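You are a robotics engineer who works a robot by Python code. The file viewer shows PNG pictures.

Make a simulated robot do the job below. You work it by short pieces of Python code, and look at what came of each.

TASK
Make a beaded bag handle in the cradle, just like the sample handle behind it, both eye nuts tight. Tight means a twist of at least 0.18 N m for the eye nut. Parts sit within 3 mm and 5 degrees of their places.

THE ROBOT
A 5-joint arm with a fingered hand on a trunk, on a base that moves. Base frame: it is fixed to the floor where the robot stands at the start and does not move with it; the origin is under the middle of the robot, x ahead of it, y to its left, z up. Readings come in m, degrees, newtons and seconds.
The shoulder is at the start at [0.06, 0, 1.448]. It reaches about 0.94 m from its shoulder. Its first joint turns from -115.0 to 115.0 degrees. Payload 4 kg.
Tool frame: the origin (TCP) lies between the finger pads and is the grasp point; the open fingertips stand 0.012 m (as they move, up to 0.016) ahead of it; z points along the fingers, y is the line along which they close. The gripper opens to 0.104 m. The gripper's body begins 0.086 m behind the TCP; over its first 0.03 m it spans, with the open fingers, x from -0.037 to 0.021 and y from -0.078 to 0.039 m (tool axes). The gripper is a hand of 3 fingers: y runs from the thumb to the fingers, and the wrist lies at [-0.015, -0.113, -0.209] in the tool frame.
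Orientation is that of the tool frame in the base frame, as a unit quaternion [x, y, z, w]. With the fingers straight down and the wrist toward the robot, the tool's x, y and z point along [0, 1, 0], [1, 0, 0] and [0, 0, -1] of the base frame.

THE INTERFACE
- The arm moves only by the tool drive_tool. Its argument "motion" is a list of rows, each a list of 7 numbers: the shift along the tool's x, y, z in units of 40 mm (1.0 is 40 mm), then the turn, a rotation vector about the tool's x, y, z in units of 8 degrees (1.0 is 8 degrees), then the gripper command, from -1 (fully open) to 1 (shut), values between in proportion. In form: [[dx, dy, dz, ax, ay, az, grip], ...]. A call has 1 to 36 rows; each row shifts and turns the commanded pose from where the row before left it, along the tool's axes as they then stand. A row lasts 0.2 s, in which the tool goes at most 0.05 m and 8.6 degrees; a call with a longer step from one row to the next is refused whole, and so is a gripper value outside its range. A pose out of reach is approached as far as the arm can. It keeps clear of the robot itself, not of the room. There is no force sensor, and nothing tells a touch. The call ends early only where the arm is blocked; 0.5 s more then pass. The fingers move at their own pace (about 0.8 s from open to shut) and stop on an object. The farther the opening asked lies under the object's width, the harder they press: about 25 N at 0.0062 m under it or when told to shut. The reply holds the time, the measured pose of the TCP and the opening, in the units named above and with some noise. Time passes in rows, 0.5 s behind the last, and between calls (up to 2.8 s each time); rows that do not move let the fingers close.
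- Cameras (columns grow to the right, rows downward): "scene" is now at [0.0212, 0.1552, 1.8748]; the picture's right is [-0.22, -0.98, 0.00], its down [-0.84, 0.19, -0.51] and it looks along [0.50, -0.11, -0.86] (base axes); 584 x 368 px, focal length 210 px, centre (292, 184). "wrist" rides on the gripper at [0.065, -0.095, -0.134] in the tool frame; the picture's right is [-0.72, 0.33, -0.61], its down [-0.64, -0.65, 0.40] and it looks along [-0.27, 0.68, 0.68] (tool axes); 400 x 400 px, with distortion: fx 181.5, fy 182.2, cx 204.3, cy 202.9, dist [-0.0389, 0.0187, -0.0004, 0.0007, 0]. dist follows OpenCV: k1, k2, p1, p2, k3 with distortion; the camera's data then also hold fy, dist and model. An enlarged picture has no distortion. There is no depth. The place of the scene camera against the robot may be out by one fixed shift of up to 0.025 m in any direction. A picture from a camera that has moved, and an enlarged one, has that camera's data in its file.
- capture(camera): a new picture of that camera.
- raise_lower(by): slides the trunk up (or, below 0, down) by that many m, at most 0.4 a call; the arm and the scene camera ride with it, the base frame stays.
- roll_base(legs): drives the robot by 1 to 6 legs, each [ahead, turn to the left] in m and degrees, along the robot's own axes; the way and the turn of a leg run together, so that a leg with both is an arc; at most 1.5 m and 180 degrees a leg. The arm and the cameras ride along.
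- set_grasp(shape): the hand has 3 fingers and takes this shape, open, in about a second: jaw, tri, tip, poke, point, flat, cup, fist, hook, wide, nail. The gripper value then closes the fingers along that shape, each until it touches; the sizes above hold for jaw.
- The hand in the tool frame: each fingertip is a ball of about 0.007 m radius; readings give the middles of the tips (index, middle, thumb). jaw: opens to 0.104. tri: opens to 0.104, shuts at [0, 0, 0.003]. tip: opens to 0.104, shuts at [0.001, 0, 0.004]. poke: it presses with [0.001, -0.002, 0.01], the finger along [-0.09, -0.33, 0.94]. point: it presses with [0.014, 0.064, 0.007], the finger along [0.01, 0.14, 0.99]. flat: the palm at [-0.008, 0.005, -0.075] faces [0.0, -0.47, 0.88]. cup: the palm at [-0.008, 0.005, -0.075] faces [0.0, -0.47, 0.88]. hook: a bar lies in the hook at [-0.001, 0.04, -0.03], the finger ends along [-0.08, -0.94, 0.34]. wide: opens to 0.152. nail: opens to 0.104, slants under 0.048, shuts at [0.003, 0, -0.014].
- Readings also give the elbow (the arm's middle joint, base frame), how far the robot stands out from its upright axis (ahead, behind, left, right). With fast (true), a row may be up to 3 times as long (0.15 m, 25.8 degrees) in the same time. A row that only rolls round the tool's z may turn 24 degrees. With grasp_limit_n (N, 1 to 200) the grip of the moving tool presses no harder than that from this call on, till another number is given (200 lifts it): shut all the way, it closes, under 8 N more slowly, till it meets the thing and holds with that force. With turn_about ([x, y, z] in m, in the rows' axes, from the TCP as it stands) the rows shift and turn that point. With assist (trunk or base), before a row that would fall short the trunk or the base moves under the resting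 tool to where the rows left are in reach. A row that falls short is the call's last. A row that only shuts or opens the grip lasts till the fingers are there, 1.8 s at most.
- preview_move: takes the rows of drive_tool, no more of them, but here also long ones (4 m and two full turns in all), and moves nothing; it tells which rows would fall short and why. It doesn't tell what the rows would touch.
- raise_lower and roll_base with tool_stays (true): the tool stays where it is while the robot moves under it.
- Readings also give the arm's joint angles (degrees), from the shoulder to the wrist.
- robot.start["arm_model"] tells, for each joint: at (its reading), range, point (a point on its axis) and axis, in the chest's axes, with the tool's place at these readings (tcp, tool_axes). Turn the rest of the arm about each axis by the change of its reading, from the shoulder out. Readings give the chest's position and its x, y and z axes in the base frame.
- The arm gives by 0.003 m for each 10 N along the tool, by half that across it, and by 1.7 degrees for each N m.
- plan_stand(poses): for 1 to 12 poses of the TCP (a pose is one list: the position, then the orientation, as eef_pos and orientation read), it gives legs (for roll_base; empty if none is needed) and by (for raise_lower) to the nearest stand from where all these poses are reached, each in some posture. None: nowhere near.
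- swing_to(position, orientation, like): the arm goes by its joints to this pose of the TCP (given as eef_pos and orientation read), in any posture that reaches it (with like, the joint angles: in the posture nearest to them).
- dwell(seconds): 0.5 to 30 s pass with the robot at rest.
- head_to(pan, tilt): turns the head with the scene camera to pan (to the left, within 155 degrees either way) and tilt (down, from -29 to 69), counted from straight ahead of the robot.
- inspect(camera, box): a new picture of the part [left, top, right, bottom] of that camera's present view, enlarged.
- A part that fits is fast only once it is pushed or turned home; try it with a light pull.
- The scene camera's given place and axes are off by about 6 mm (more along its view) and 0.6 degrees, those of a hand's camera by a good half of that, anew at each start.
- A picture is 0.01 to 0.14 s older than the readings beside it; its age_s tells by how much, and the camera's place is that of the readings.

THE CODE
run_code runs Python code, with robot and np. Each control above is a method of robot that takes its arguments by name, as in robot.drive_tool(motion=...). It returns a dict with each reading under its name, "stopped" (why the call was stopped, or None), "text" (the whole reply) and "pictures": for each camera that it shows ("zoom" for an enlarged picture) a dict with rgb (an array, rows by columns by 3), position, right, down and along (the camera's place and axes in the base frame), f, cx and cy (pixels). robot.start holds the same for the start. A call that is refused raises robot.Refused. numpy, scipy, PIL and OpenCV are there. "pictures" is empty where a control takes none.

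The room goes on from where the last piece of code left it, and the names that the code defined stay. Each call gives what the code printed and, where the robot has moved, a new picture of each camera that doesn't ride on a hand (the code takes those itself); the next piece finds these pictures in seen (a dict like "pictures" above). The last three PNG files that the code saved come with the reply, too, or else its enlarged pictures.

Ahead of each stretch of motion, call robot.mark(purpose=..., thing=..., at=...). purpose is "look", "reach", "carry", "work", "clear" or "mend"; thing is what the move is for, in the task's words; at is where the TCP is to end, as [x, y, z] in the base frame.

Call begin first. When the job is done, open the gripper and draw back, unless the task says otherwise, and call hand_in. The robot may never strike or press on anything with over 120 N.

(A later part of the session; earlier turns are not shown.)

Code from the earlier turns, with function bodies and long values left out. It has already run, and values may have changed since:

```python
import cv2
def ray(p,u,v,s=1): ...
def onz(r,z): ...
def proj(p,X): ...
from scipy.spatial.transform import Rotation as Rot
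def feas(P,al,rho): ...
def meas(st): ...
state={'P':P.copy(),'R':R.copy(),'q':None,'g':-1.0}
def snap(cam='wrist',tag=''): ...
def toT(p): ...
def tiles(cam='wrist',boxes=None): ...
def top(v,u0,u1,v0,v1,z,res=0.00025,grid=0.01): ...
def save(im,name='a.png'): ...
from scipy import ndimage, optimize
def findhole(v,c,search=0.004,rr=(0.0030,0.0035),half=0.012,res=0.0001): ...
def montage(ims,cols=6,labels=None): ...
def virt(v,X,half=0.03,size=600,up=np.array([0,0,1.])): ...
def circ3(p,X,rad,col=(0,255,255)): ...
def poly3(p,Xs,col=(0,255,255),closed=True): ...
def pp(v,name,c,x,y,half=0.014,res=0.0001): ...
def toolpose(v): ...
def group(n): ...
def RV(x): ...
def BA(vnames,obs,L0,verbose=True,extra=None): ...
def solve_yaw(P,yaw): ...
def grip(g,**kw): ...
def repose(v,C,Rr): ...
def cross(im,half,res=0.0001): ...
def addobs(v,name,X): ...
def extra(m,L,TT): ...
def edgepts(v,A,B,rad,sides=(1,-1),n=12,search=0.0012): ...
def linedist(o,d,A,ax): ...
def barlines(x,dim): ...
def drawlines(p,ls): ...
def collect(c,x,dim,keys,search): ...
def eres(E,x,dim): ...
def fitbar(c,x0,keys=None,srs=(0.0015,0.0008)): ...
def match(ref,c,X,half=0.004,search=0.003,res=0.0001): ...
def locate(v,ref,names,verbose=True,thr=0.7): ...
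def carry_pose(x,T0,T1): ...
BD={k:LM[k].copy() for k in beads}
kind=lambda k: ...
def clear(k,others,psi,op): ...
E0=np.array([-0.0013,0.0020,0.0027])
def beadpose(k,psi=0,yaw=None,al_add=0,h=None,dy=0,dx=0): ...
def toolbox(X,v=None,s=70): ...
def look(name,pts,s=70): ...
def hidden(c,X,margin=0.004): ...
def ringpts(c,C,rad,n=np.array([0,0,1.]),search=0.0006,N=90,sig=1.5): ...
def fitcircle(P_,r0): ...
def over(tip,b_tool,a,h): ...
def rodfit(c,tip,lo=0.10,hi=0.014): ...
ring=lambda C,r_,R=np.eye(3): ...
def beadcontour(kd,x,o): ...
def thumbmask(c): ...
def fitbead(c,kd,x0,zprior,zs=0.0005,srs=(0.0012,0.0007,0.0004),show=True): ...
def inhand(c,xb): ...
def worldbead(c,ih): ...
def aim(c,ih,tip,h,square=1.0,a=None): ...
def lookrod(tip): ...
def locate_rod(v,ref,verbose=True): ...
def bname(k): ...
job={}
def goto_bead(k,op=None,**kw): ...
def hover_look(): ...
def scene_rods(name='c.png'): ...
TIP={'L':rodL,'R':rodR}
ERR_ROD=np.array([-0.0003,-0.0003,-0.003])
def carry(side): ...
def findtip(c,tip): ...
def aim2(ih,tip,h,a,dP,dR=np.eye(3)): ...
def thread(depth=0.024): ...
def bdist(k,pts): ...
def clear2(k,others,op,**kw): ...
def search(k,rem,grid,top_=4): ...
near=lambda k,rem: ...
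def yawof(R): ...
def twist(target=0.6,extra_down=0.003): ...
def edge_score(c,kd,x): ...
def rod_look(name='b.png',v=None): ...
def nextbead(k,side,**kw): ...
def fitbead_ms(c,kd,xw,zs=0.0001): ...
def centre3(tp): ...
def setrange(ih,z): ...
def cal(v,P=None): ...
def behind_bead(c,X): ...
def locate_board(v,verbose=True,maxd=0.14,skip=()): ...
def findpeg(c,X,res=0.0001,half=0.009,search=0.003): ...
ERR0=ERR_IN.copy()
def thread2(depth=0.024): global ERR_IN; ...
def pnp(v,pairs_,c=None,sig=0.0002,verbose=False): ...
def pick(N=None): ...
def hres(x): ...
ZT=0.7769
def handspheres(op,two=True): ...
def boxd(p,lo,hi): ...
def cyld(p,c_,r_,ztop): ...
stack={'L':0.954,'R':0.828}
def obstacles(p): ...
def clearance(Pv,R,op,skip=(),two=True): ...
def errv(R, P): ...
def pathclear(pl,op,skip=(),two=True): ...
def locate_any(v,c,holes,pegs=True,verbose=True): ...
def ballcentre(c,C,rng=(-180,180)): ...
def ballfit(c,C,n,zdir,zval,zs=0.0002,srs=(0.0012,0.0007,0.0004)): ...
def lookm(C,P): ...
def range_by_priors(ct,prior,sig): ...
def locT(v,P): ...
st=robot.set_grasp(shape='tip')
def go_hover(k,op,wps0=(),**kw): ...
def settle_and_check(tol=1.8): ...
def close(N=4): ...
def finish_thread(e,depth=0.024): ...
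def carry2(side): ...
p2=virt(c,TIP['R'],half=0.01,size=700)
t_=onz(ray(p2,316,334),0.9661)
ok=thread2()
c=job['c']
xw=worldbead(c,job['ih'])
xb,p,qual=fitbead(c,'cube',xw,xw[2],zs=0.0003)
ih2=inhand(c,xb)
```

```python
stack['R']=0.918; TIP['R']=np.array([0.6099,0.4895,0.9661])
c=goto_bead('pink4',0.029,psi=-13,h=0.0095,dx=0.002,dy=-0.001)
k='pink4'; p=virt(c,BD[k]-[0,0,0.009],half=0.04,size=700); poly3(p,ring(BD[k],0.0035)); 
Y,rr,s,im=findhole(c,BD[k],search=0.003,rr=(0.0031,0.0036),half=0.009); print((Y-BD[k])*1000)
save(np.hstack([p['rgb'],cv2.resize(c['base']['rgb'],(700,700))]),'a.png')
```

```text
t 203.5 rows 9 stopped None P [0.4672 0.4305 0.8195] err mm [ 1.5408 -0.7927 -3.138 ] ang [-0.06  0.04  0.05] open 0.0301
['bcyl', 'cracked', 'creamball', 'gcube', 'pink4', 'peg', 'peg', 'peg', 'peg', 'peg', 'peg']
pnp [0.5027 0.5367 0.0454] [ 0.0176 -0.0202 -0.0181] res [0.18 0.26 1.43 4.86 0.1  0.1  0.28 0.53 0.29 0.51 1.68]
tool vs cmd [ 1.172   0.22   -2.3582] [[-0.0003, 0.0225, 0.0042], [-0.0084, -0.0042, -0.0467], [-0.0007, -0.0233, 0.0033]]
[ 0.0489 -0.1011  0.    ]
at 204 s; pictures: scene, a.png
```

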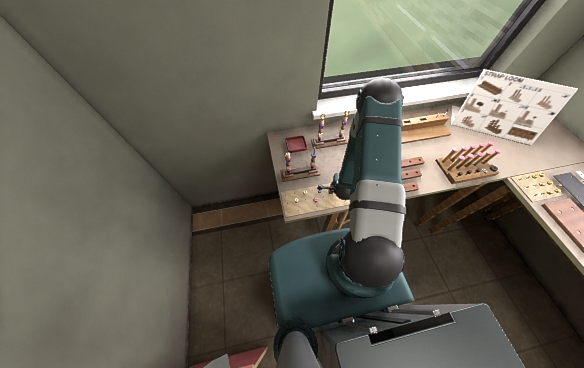

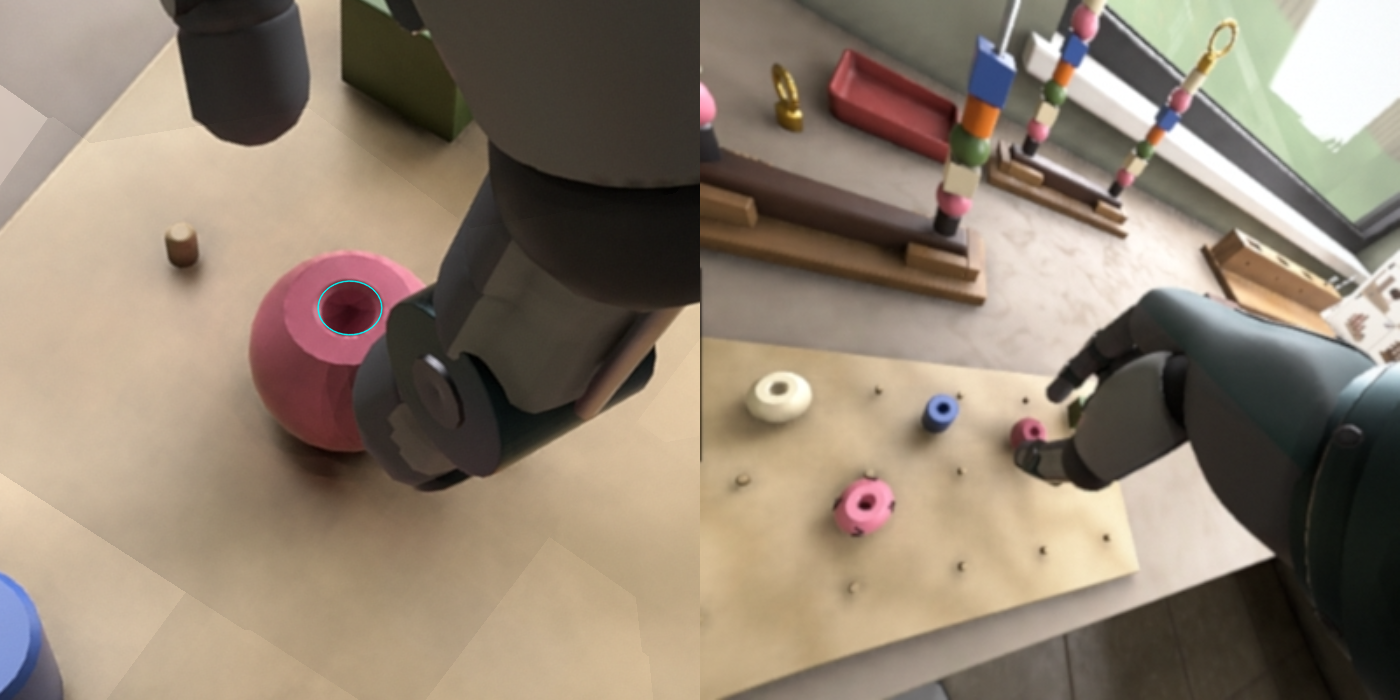

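```python
NV={}
def addview(name,c,pts,s=66):
    v={'name':name,'base':toT(snap()),'cam':'wrist','meas':meas(st),'cmd':(state['P'].copy(),state['R'].copy())}
    boxes=[]
    for X in pts:
        if (np.asarray(X)-c['base']['position'])@c['base']['along']<0.02: continue
        px=proj(c['base'],X)[0]
        if not(3<px[0]<397 and 3<px[1]<397): continue
        x=int(np.clip(px[0]-s/2,0,400-s)); y=int(np.clip(px[1]-s/2,0,400-s)); boxes.append([x,y,x+s,y+s])
    ts=tiles('wrist',boxes)
    c2=dict(c); c2['tiles']=[]
    for t in ts:
        t=dict(t); 
        for k_ in ('position','right','down','along'): t[k_]=c['base'][k_]
        c2['tiles'].append(t)
    NV[name]=c2; return c2
print([np.abs(c['tiles'][0][k_]-c['base'][k_]).max() for k_ in ('position','right','down','along')])
n1=addview('p4',c,[[0.72,0.60,0.797],[0.61,0.4895,0.855],[0.61,0.4895,0.91],[0.782,0.279,0.97]])
ims=[virt(n1,np.array(X),half=h,size=460)['rgb'] for X,h in (([0.72,0.60,0.797],0.035),([0.61,0.4895,0.88],0.045),([0.782,0.279,0.965],0.04))]
save(np.hstack(ims),'n.png')
ok=pick(N=4); print(ok)
```

```text
[np.float64(0.0), np.float64(0.0), np.float64(0.0), np.float64(0.0)]
tool vs target [ 0.5603  0.341  -0.0856] vs cmd [ 1.1036  0.393  -2.1805] 7
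before: moved [-0.1753  0.2518 -0.0192] axis [ 0.0266 -0.0066  0.9996] yaw 0.3 0.91 true tool [-0.5279 -0.7895  3.8571]
held: moved [ 2.4249 -2.2341  0.2104] axis [-0.0028  0.01    0.9999] yaw 0.3 true tool [-1.1157  2.4461  3.5561] 0.95 open 0.0198 [[-0.0001, 0.0169, 0.0039], [-0.0093, -0.0037, -0.0515], [-0.0003, -0.015, 0.0034]]
True
at 206 s; pictures: scene, n.png, a.png
```

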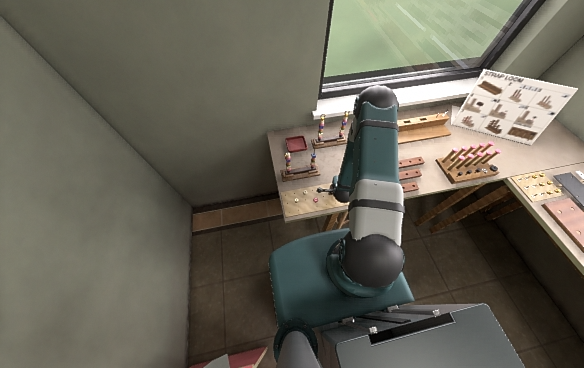

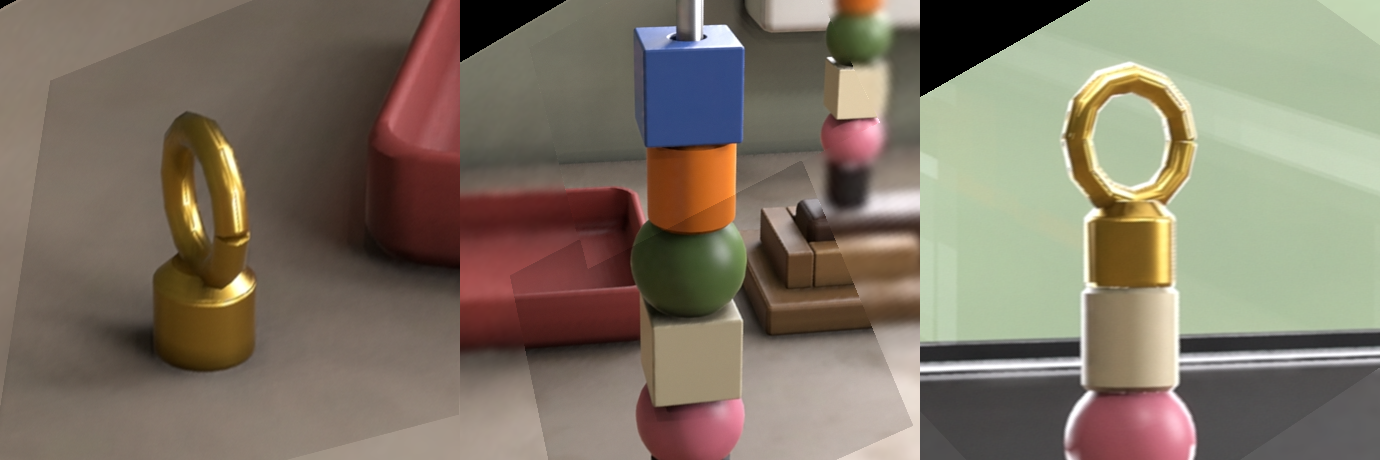

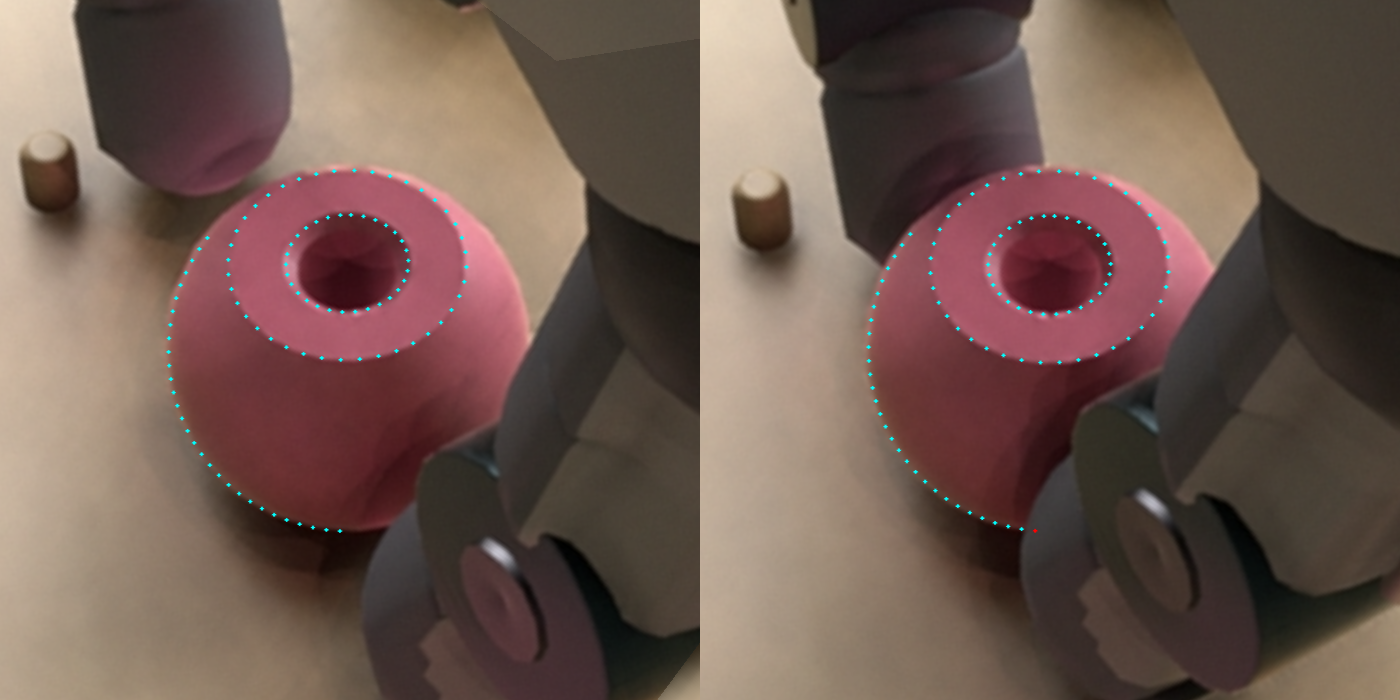

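```python
c=carry('R'); print(st['opening'])
```

```text
t 208.6 rows 10 stopped None P [0.6055 0.4852 0.9956] err mm [ 0.9274 -0.5278 -3.0938] ang [ 0.11  0.55 -0.  ] open 0.0187
tool vs cmd [ 1.8712  0.6697 -2.6245]
axis [-0.0141  0.0054  0.9999] yaw 10.3 mouth - tip [ 0.6282 -6.02   14.3018] slip [ 0.3676  0.034  -0.0436] 0.97 rod [-0.07  2.45]
in tool [-2.2573  4.7759  6.322 ]
0.0187
at 209 s; pictures: scene, b.png
```

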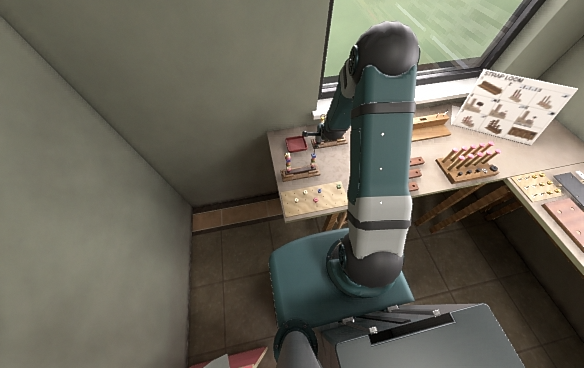

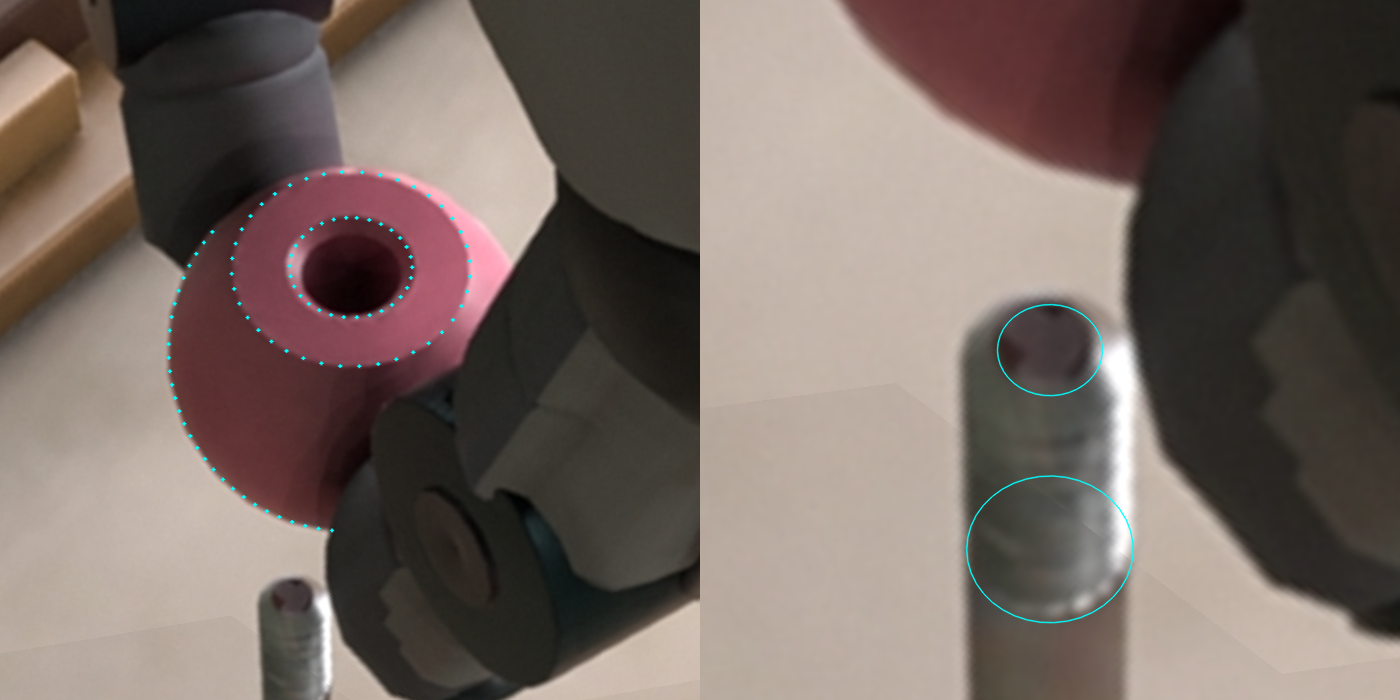

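```python
ok=thread2(); print(ok)
for psi in [-5,0,5]:
    Pb,ab=beadpose('ccyl1',psi=psi,h=0.0135,dx=0.002,dy=-0.0013); R_=feas(Pb,*ab)
    print(psi,np.round(ab,1),clearance(Pb,R_,0.024,['ccyl1'],False)[:3])
```

```text
in 5mm: tool vs cmd [ 1.9836  0.5332 -2.7444] mouth - tip [ 1.3938  0.2872 -5.3739] slip [ 0.1149 -0.1753 -0.3249] turned 1.1 0.99 rod [-0.3   2.66]
on: mouth - tip [  0.2908   0.69   -23.577 ]
True
-5 [37.1  5.6] [(6.4, 'board', 't'), (11.9, 'peg', 't'), (12.2, 'table', 't')]
0 [37.  0.] [(6.4, 'board', 't'), (11.9, 'peg', 't'), (12.2, 'table', 't')]
5 [37.1 -5.6] [(6.4, 'board', 't'), (11.9, 'peg', 't'), (12.2, 'table', 't')]
at 211 s; pictures: scene, b.png
```

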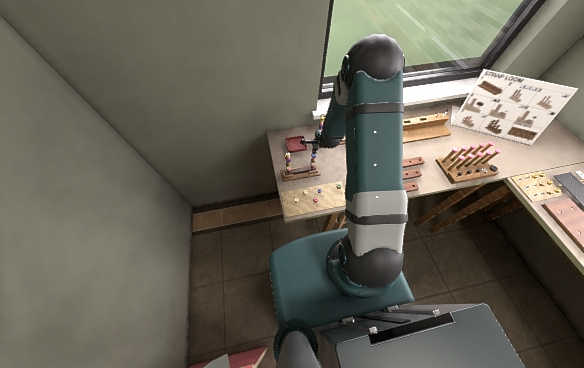

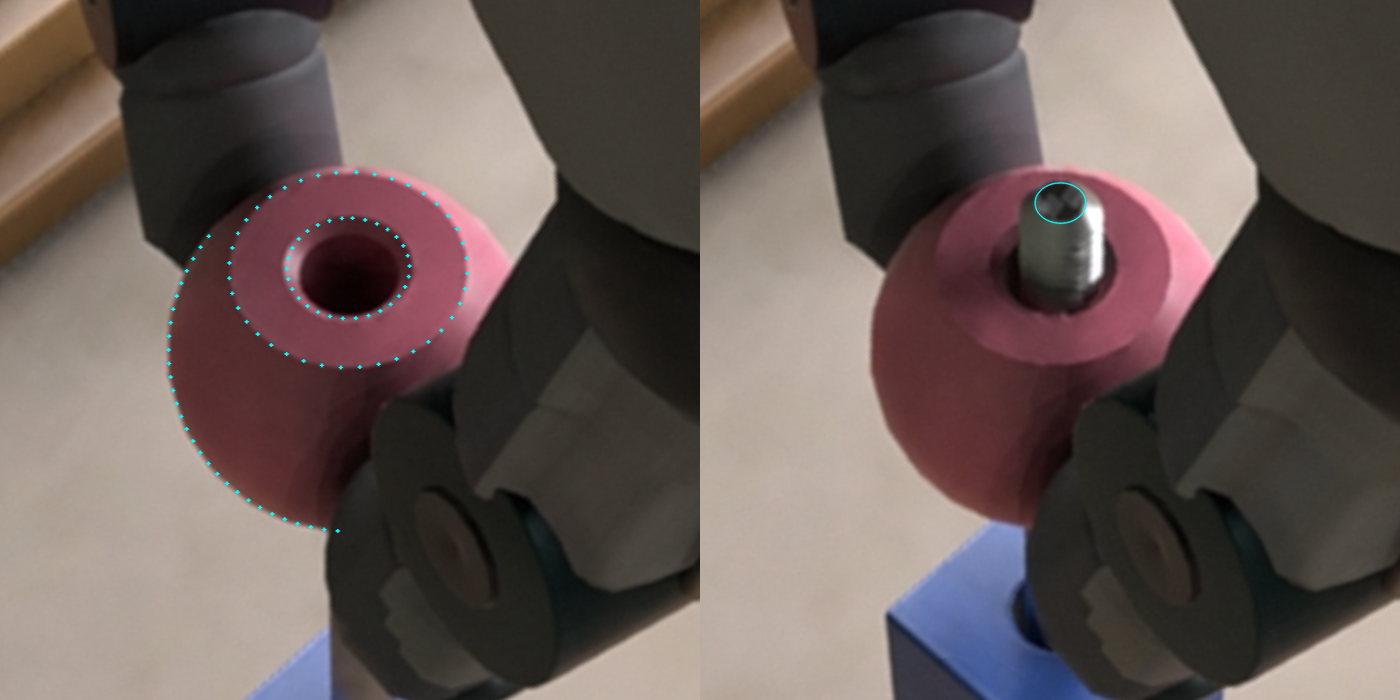

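```python
stack['R']=0.936
c=goto_bead('ccyl1',0.024,rel=0.031,psi=0,h=0.0135,dx=0.002,dy=-0.0013)
k='ccyl1'; p=virt(c,BD[k]-[0,0,0.009],half=0.04,size=700); poly3(p,ring(BD[k],0.0035)); 
Y,rr,s,im=findhole(c,BD[k],search=0.003,rr=(0.0031,0.0036),half=0.009); print((Y-BD[k])*1000)
n2=addview('c1',c,[[0.72,0.60,0.797],[0.61,0.4895,0.855],[0.61,0.4895,0.91],[0.6093,0.6136,0.855],[0.6093,0.6136,0.91],[0.782,0.279,0.97],[0.5,0.255,0.797]])
save(np.hstack([p['rgb'],cv2.resize(c['base']['rgb'],(700,700))]),'a.png')
```

```text
t 213.7 rows 9 stopped None P [0.4472 0.6047 0.824 ] err mm [ 0.261  -1.0105 -2.5106] ang [-0.05  0.41 -0.03] open 0.0245
['cracked', 'peg', 'peg', 'peg', 'peg', 'peg']
pnp [ 0.1688 -0.2666 -0.2101] [ 0.0096 -0.0104 -0.0223] res [0.06 2.14 0.13 0.43 0.17 0.29]
tool vs cmd [ 0.3515 -0.5617 -2.3113] [[0.0005, 0.0177, 0.004], [-0.008, -0.0051, -0.05], [-0.0005, -0.0189, 0.0019]]
[ 1.3696 -0.2331  0.    ]
at 214 s; pictures: scene, a.png
```

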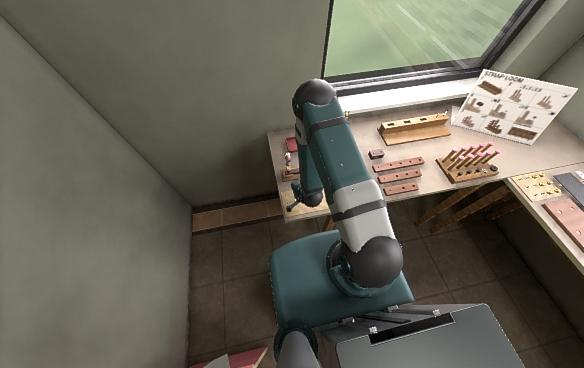

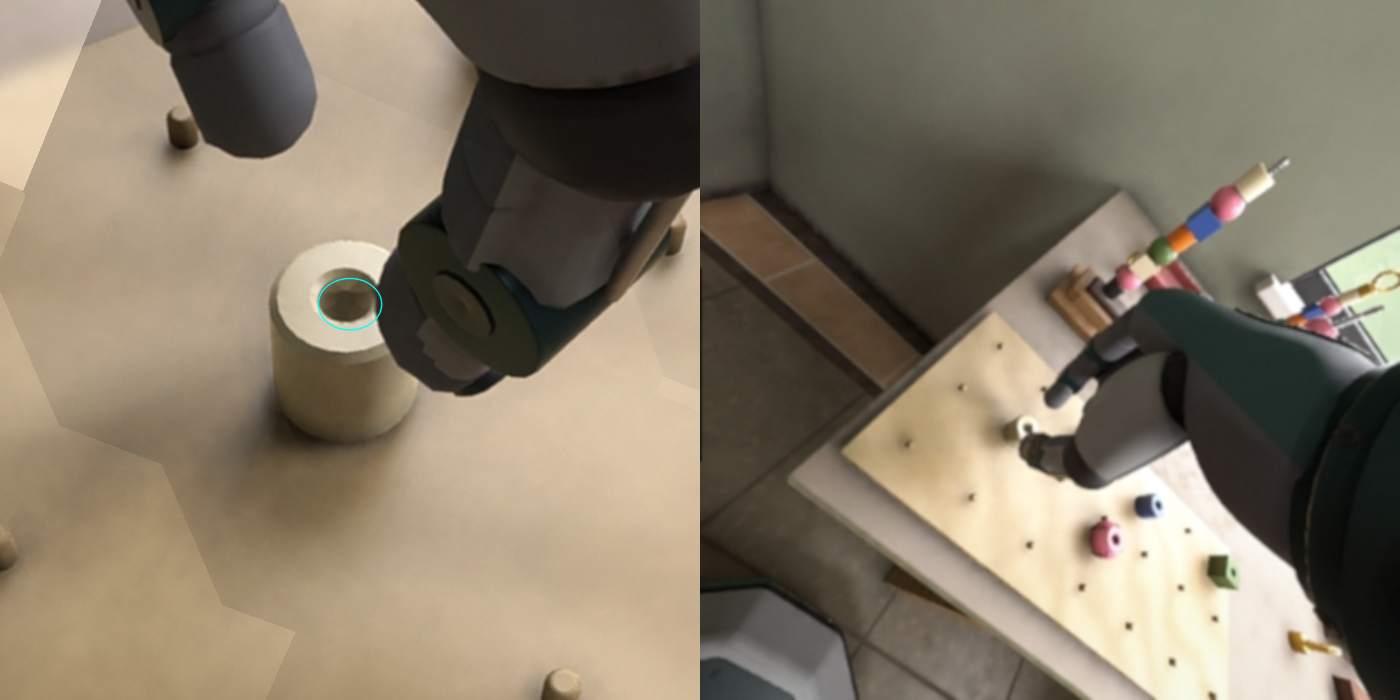

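```python
BD['ccyl1']=BD['ccyl1']+[0.0012,-0.0002,0]
Pb,ab=beadpose('ccyl1',psi=0,h=0.0135,dx=0.002,dy=-0.0013); job.update(Pb=Pb,ab=ab)
ims=[virt(n2,np.array(X),half=h,size=460)['rgb'] for X,h in (([0.5,0.255,0.797],0.035),([0.6093,0.6136,0.88],0.045),([0.6093,0.6136,0.91],0.02))]
save(np.hstack(ims),'n.png')
ok=pick(N=5); print(ok)
n3=addview('c1b',job['c0'],[[0.5,0.255,0.797],[0.72,0.60,0.797]])
```

```text
tool vs target [ 0.211  -0.0593  0.3338] vs cmd [ 0.2619 -0.4763 -1.7329] 5
before: moved [0.0501 0.1824 0.0177] axis [ 0.0076 -0.0009  1.    ] yaw 0.3 0.96 true tool [ 0.2296 -0.2578  8.3018]
held: moved [ 0.5901 -1.1178  0.2135] axis [ 0.0297 -0.0163  0.9994] yaw 0.3 true tool [-0.9474  0.2025  8.0821] 0.87 open 0.0165 [[0.0005, 0.0116, 0.0038], [-0.0092, -0.0027, -0.0503], [0.0001, -0.0147, 0.0022]]
True
at 216 s; pictures: scene, n.png, a.png
```

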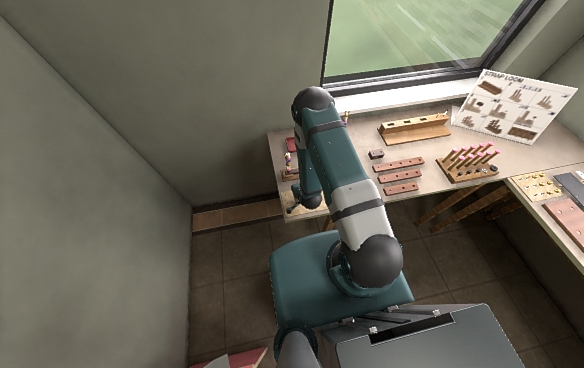

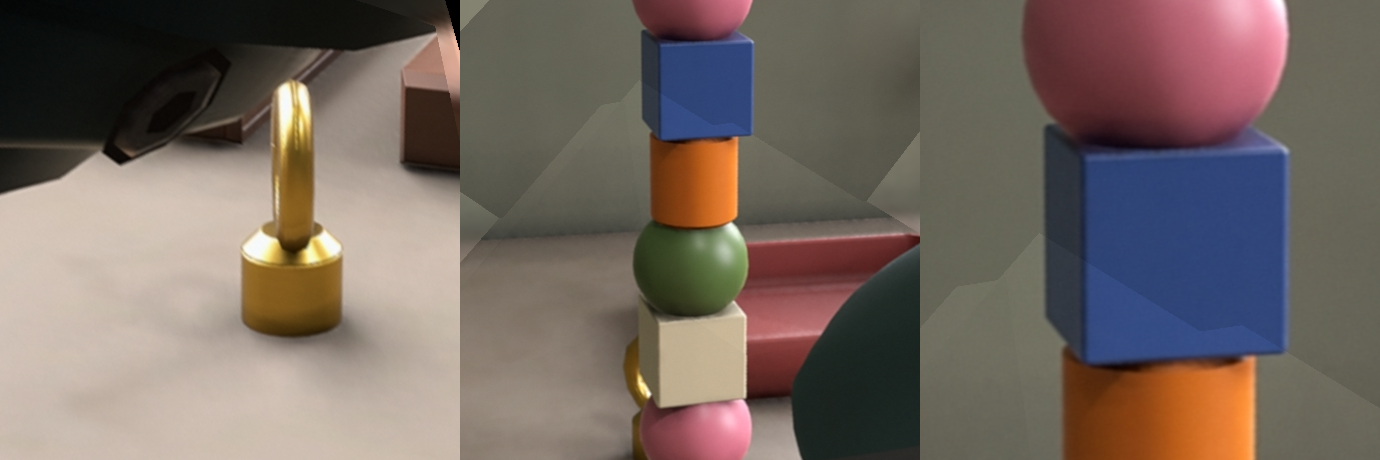

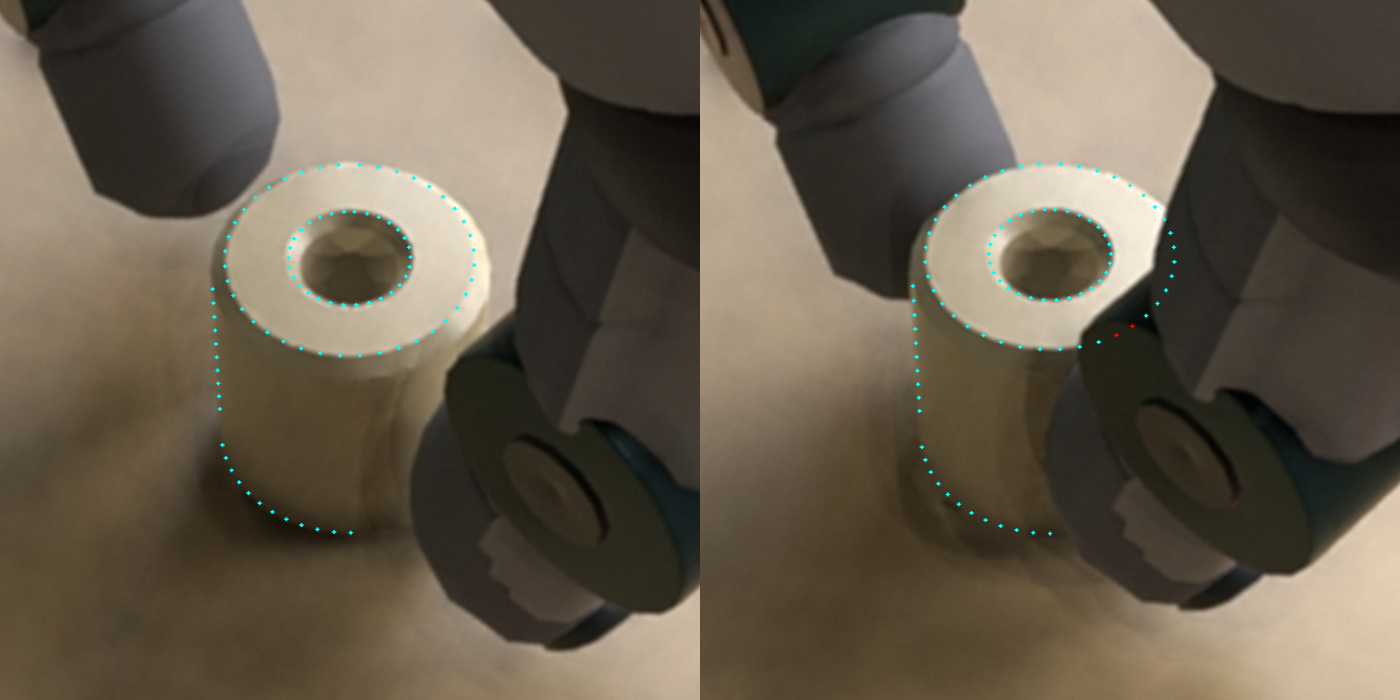

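```python
c=carry('R'); print(st['opening'])
n4=addview('r1',c,[[0.5,0.255,0.797],[0.72,0.60,0.797]]); print(len(n4['tiles']))
```

```text
t 218.7 rows 10 stopped None P [0.608  0.4851 1.001 ] err mm [ 1.9144 -0.4176 -1.7943] ang [ 0.2   0.29 -0.07] open 0.0155
tool vs cmd [ 2.3809  0.6744 -1.8381]
axis [0.0185 0.0014 0.9998] yaw -13.1 mouth - tip [ 0.6997 -6.0281 15.163 ] slip [ 0.2366 -0.013   0.0152] 0.93 rod [0.05 2.97]
in tool [-2.2317  2.4392 10.7703]
0.0155
2
at 219 s; pictures: scene, b.png
```

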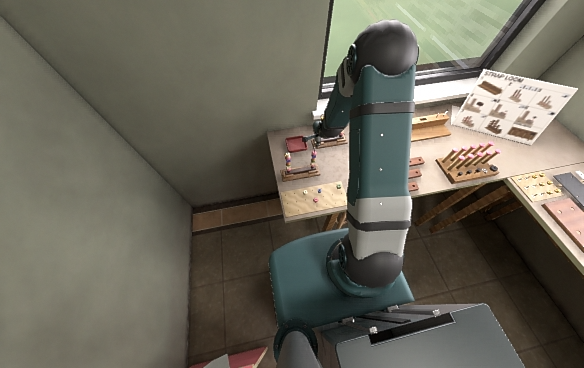

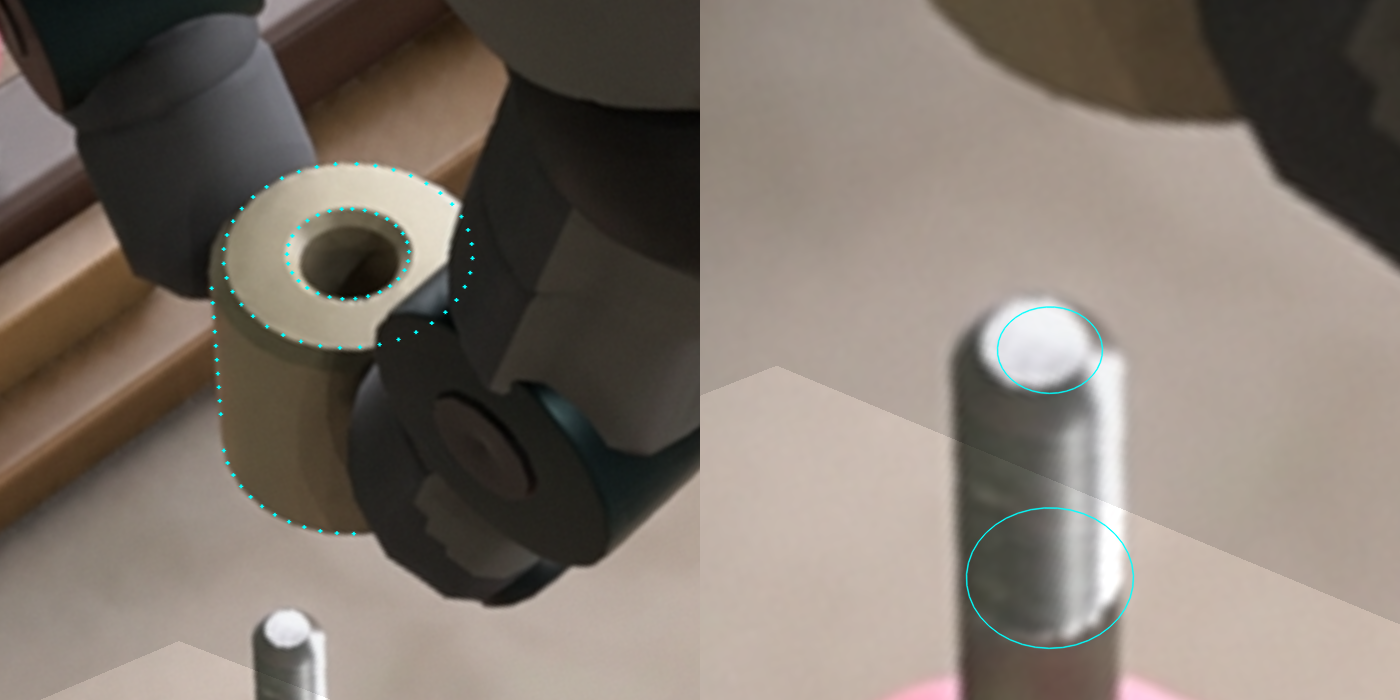

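```python
p2=virt(c,TIP['R'],half=0.01,size=700); t_=onz(ray(p2,338,343),0.9661); print((t_-TIP['R'])*1000); TIP['R']=np.array(t_)
ok=thread2(0.027); print(ok)
c=job['c']; n5=addview('r2',c,[[0.5,0.255,0.797],[0.72,0.60,0.797],[0.6093,0.6136,0.96]])
ims=[virt(cc_,np.array(X),half=0.035,size=460)['rgb'] for cc_,X in ((n4,[0.5,0.255,0.797]),(n4,[0.72,0.60,0.797]),(n5,[0.72,0.60,0.797]))]
save(np.hstack(ims),'n.png')
```

```text
[0.386  0.1003 0.    ]
in 5mm: tool vs cmd [ 1.2227  0.5371 -1.9047] mouth - tip [ 0.2853  0.5741 -4.1619] slip [-0.2012  0.0633  0.2983] turned 1.0 0.92 rod [0.05 2.55]
on: mouth - tip [  0.3595   0.2698 -26.5231]
True
at 221 s; pictures: scene, b.png, n.png
```

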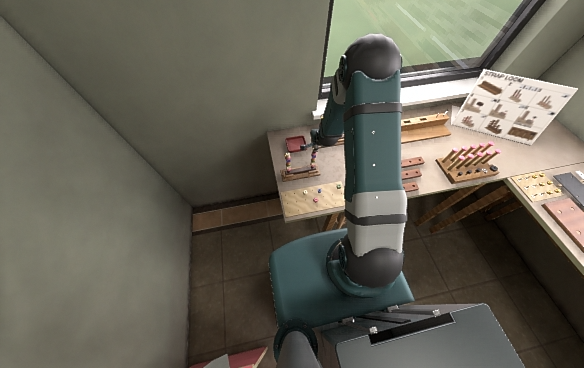

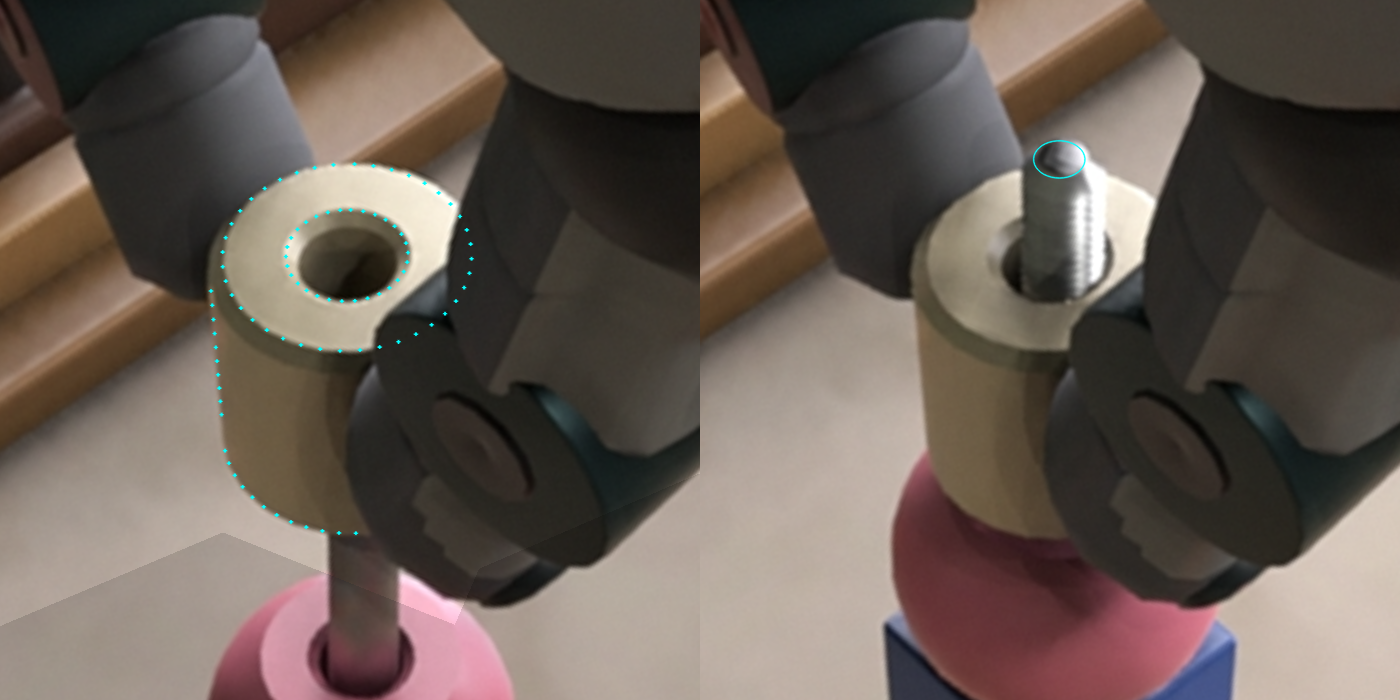

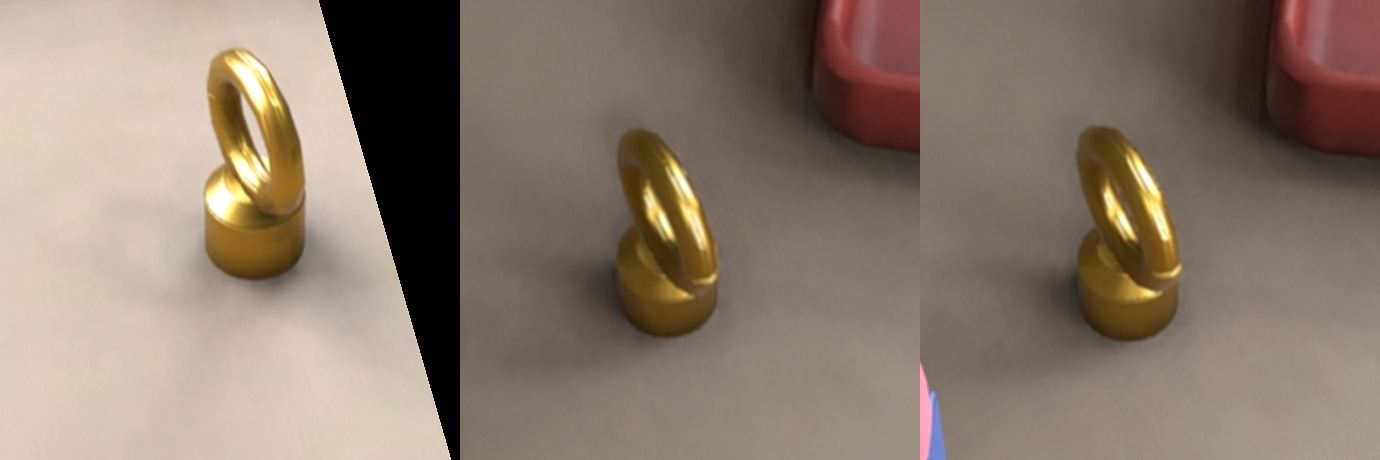

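```python
print(E0, ERR0, ERR_ROD)
def goldmask(im):
    f=im.astype(float); s=(f[...,0]-f[...,2])/(f.sum(2)+10); return s
tests=[(n1,[0.72,0.60,0.797]),(n4,[0.72,0.60,0.797]),(n2,[0.5,0.245,0.797]),(n4,[0.5,0.245,0.797]),(n3,[0.5,0.245,0.797])]
ims=[]
for cc_,X in tests:
    p=virt(cc_,np.array(X),half=0.03,size=300); g=goldmask(p['rgb']); ims.append(np.vstack([p['rgb'],np.repeat(np.clip(g*600,0,255).astype(np.uint8)[...,None],3,2)]))
save(np.hstack(ims),'n.png')
```

```text
[-0.0013  0.002   0.0027] [ 0.0001 -0.0004 -0.0027] [-0.0003 -0.0003 -0.003 ]
at 221 s; pictures: n.png
```

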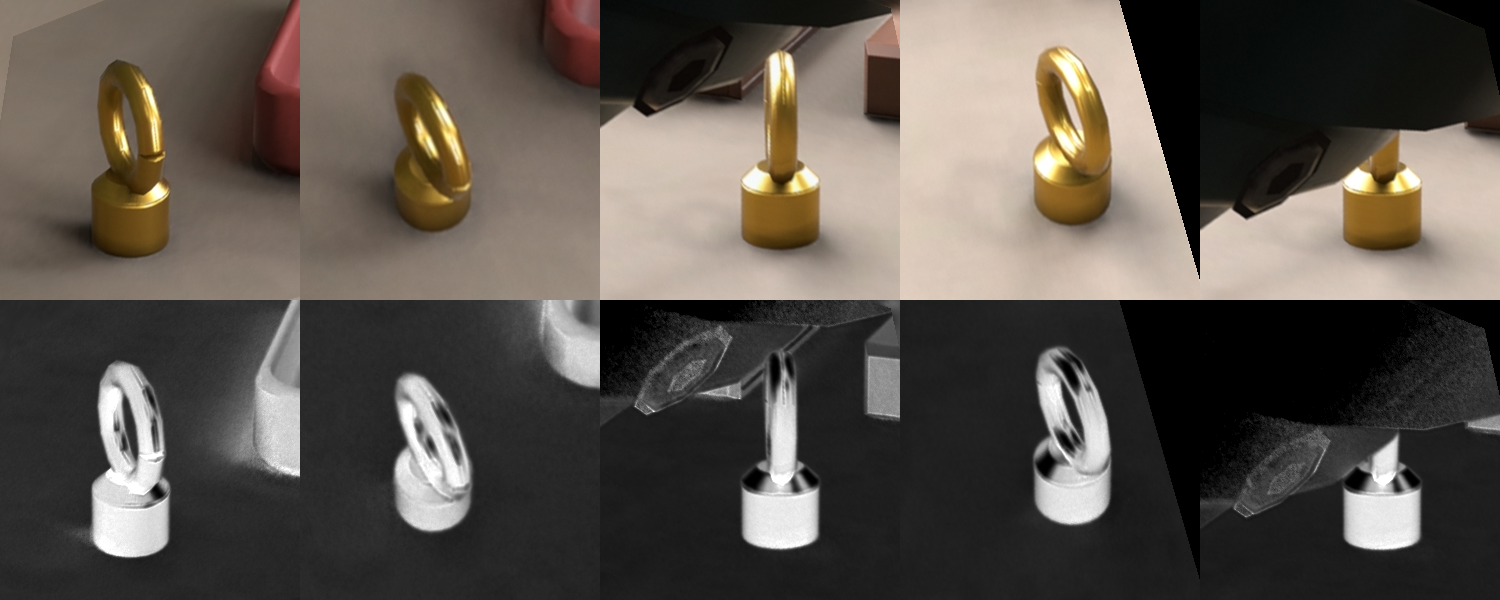

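```python
ND=dict(rb=0.0078,hb=0.012,rc=0.0045,hc=0.015,hr=0.0268,RM=0.0107,rt=0.0026)
def nutR_(x): return Rot.from_rotvec([x[3],x[4],0]).as_matrix()@Rot.from_rotvec([0,0,x[5]]).as_matrix()
def nutsil(p,x,nd=None,size=None):
    """x: bottom centre (3), tilt (2), ring azimuth"""
    nd=nd or ND; H,W=p['rgb'].shape[:2]; R=nutR_(x); t=np.linspace(0,2*np.pi,40,endpoint=False)
    pr=lambda X:(lambda d:(np.c_[d@p['right'],d@p['down']]/(d@p['along'])[:,None]*p['f']+[p['cx'],p['cy']],d@p['along']))(X@R.T+x[:3]-p['position'])
    B=np.vstack([np.c_[r*np.cos(t),r*np.sin(t),np.full(40,z)] for r,z in((nd['rb'],0),(nd['rb'],nd['hb']),(nd['rc'],nd['hc']))])
    m=np.zeros((H,W),np.uint8); px,_=pr(B); hull=cv2.convexHull(np.round(px*16).astype(np.int32)); cv2.fillConvexPoly(m,hull,255,cv2.LINE_AA,4)
    t=np.linspace(0,2*np.pi,72,endpoint=False); C=np.c_[nd['RM']*np.cos(t),0*t,nd['hr']+nd['RM']*np.sin(t)]; px,dd=pr(C)
    for a,d_ in zip(px,dd): cv2.circle(m,(int(round(a[0]*16)),int(round(a[1]*16))),int(round((nd['rt']*p['f']/d_-0.5)*16)),255,-1,cv2.LINE_AA,4)
    return m.astype(np.float32)/255
def goldscore(p,thr=0.17,bright=None):
    f=p['rgb'].astype(np.float32); s=(0.5*(f[...,0]+f[...,1])-f[...,2])/(f.sum(2)+10); sc=np.clip((s-thr*0.8)/0.04,-1,1)
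    sc[(f[...,1]<0.55*f[...,0])]=-1
    hi=f.min(2)>(bright or 236); sc[hi]=np.maximum(sc[hi],0.2)
    sc[f.sum(2)<75]=np.maximum(sc[f.sum(2)<75],0)*0
    return sc
def outline(p,x,nd=None):
    m=(nutsil(p,x,nd)>0.5).astype(np.uint8); im=p['rgb'].copy(); cs,_=cv2.findContours(m,cv2.RETR_LIST,cv2.CHAIN_APPROX_NONE)
    for c_ in cs:
        for a in c_[::4,0]: im[a[1],a[0]]=(0,255,255)
    return im
PL=[virt(cc_,np.array([0.72,0.60,0.795]),half=0.03,size=400) for cc_ in (n1,n4,n5)]
PR=[virt(cc_,np.array([0.495,0.243,0.795]),half=0.03,size=400) for cc_ in (n2,n4)]
SL=[goldscore(p) for p in PL]; SR=[goldscore(p) for p in PR]
def cost1(ps,ss,x,nd=None): return -sum((nutsil(p,x,nd)*s).sum() for p,s in zip(ps,ss))
def fitflat(ps,ss,u,v,az,z=ZT):
    f=lambda a:cost1(ps,ss,np.r_[a[0]/1000,a[1]/1000,z+a[3]/1000,0,0,np.radians(a[2])])
    a0=np.array([u*1000,v*1000,az,0]); r=optimize.minimize(f,a0,method='Nelder-Mead',options=dict(initial_simplex=np.vstack([a0,a0+np.diag([3,3,8,1])]),xatol=0.02,fatol=1))
    return r.x,r.fun
aL=min((fitflat(PL,SL,0.72,0.60,az) for az in (20,35)),key=lambda r:r[1]); aR=min((fitflat(PR,SR,0.495,0.243,az) for az in (-70,-60)),key=lambda r:r[1]); print(aL,aR)
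xL=np.r_[aL[0][:2]/1000,ZT+aL[0][3]/1000,0,0,np.radians(aL[0][2])]; xR=np.r_[aR[0][:2]/1000,ZT+aR[0][3]/1000,0,0,np.radians(aR[0][2])]
save(np.vstack([np.hstack([outline(p,xL) for p in PL]),np.hstack([outline(p,xR) for p in PR]+[np.repeat(((SR[0]+1)*127).astype(np.uint8)[...,None],3,2)])]),'n.png')
```

```text
(array([720.2088, 603.8478,  36.4768,  -1.3964]), np.float64(-44697.6875)) (array([495.2446, 239.9757, -67.8936,  -0.0304]), np.float64(-24281.419921875))
at 221 s; pictures: n.png
```

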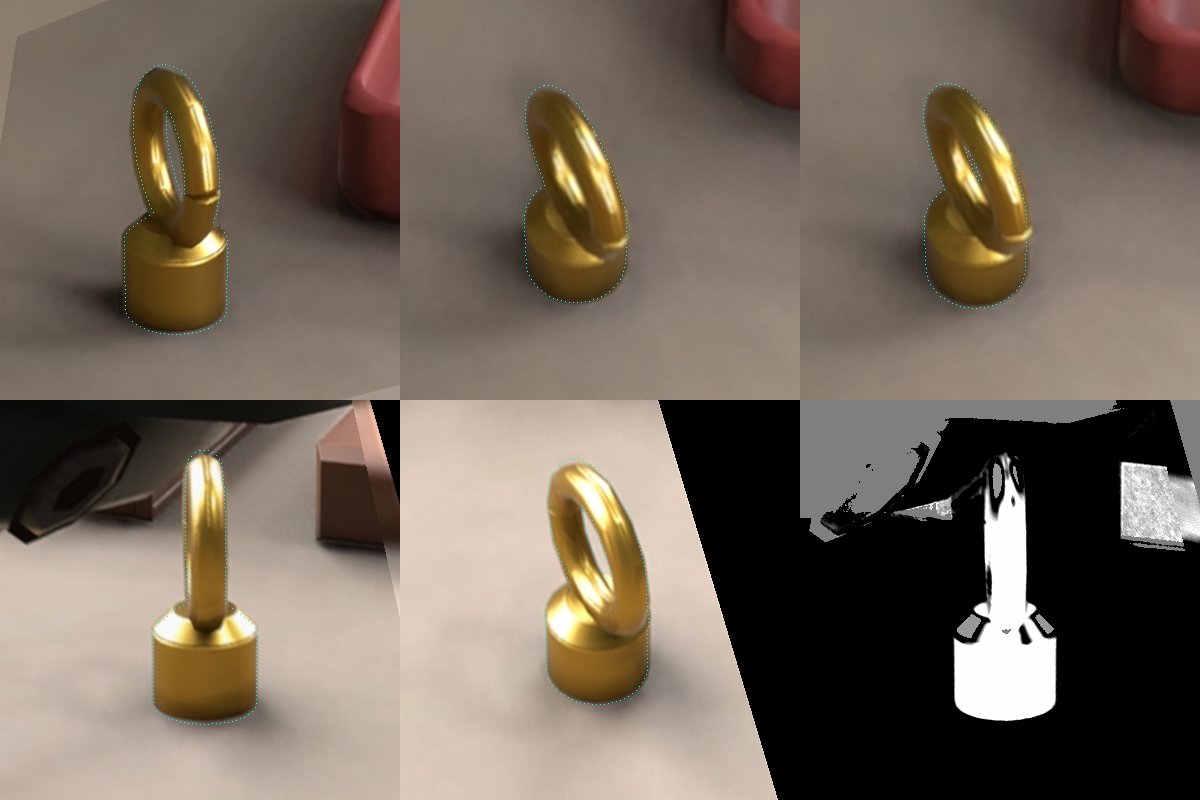

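```python
keys=['rb','hb','rc','hc','hr','RM','rt']
def unpack(a): 
    nd={k:a[i]/1000 for i,k in enumerate(keys)}
    return nd,np.r_[a[7]/1000,a[8]/1000,ZT+a[10]/1000,0,0,np.radians(a[9])],np.r_[a[11]/1000,a[12]/1000,ZT+a[14]/1000,0,0,np.radians(a[13])]
SRb=[np.where(cv2.morphologyEx((s>0).astype(np.uint8),cv2.MORPH_CLOSE,np.ones((5,5)))>0,np.maximum(s,0.5),s) for s in SR]
def f(a):
    nd,x1,x2=unpack(a); return cost1(PL,SL,x1,nd)+cost1(PR,SRb,x2,nd)
a=np.r_[[ND[k]*1000 for k in keys],aL[0],aR[0]]
for it in range(3):
    r=optimize.minimize(f,a,method='Nelder-Mead',options=dict(initial_simplex=np.vstack([a,a+np.diag([.2,.5,.5,.5,.5,.3,.2,.5,.5,2,.5,.5,.5,2,.5])*(1 if it%2 else -1)]),xatol=0.02,fatol=2,maxfev=1200)); a=r.x; print(np.round(a,2),r.fun)
nd,xL,xR=unpack(a)
save(np.vstack([np.hstack([outline(p,xL,nd) for p in PL]),np.hstack([outline(p,xR,nd) for p in PR]+[virt(n1,np.array([0.782,0.279,0.972]),half=0.03,size=400)['rgb']])]),'n.png')
```

```text
[  7.65  11.41   4.4   14.81  25.28  10.62   2.53 719.89 603.71  36.62  -0.56 495.13 240.18 -67.26   0.55] -74064.0859375
[  7.65  11.49   4.51  14.83  25.26  10.67   2.5  719.86 603.7   36.58  -0.51 495.13 240.25 -67.23   0.6 ] -74098.71875
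[  7.65  11.48   4.51  14.84  25.26  10.67   2.5  719.86 603.7   36.58  -0.51 495.13 240.26 -67.23   0.6 ] -74099.5390625
at 221 s; pictures: n.png
```

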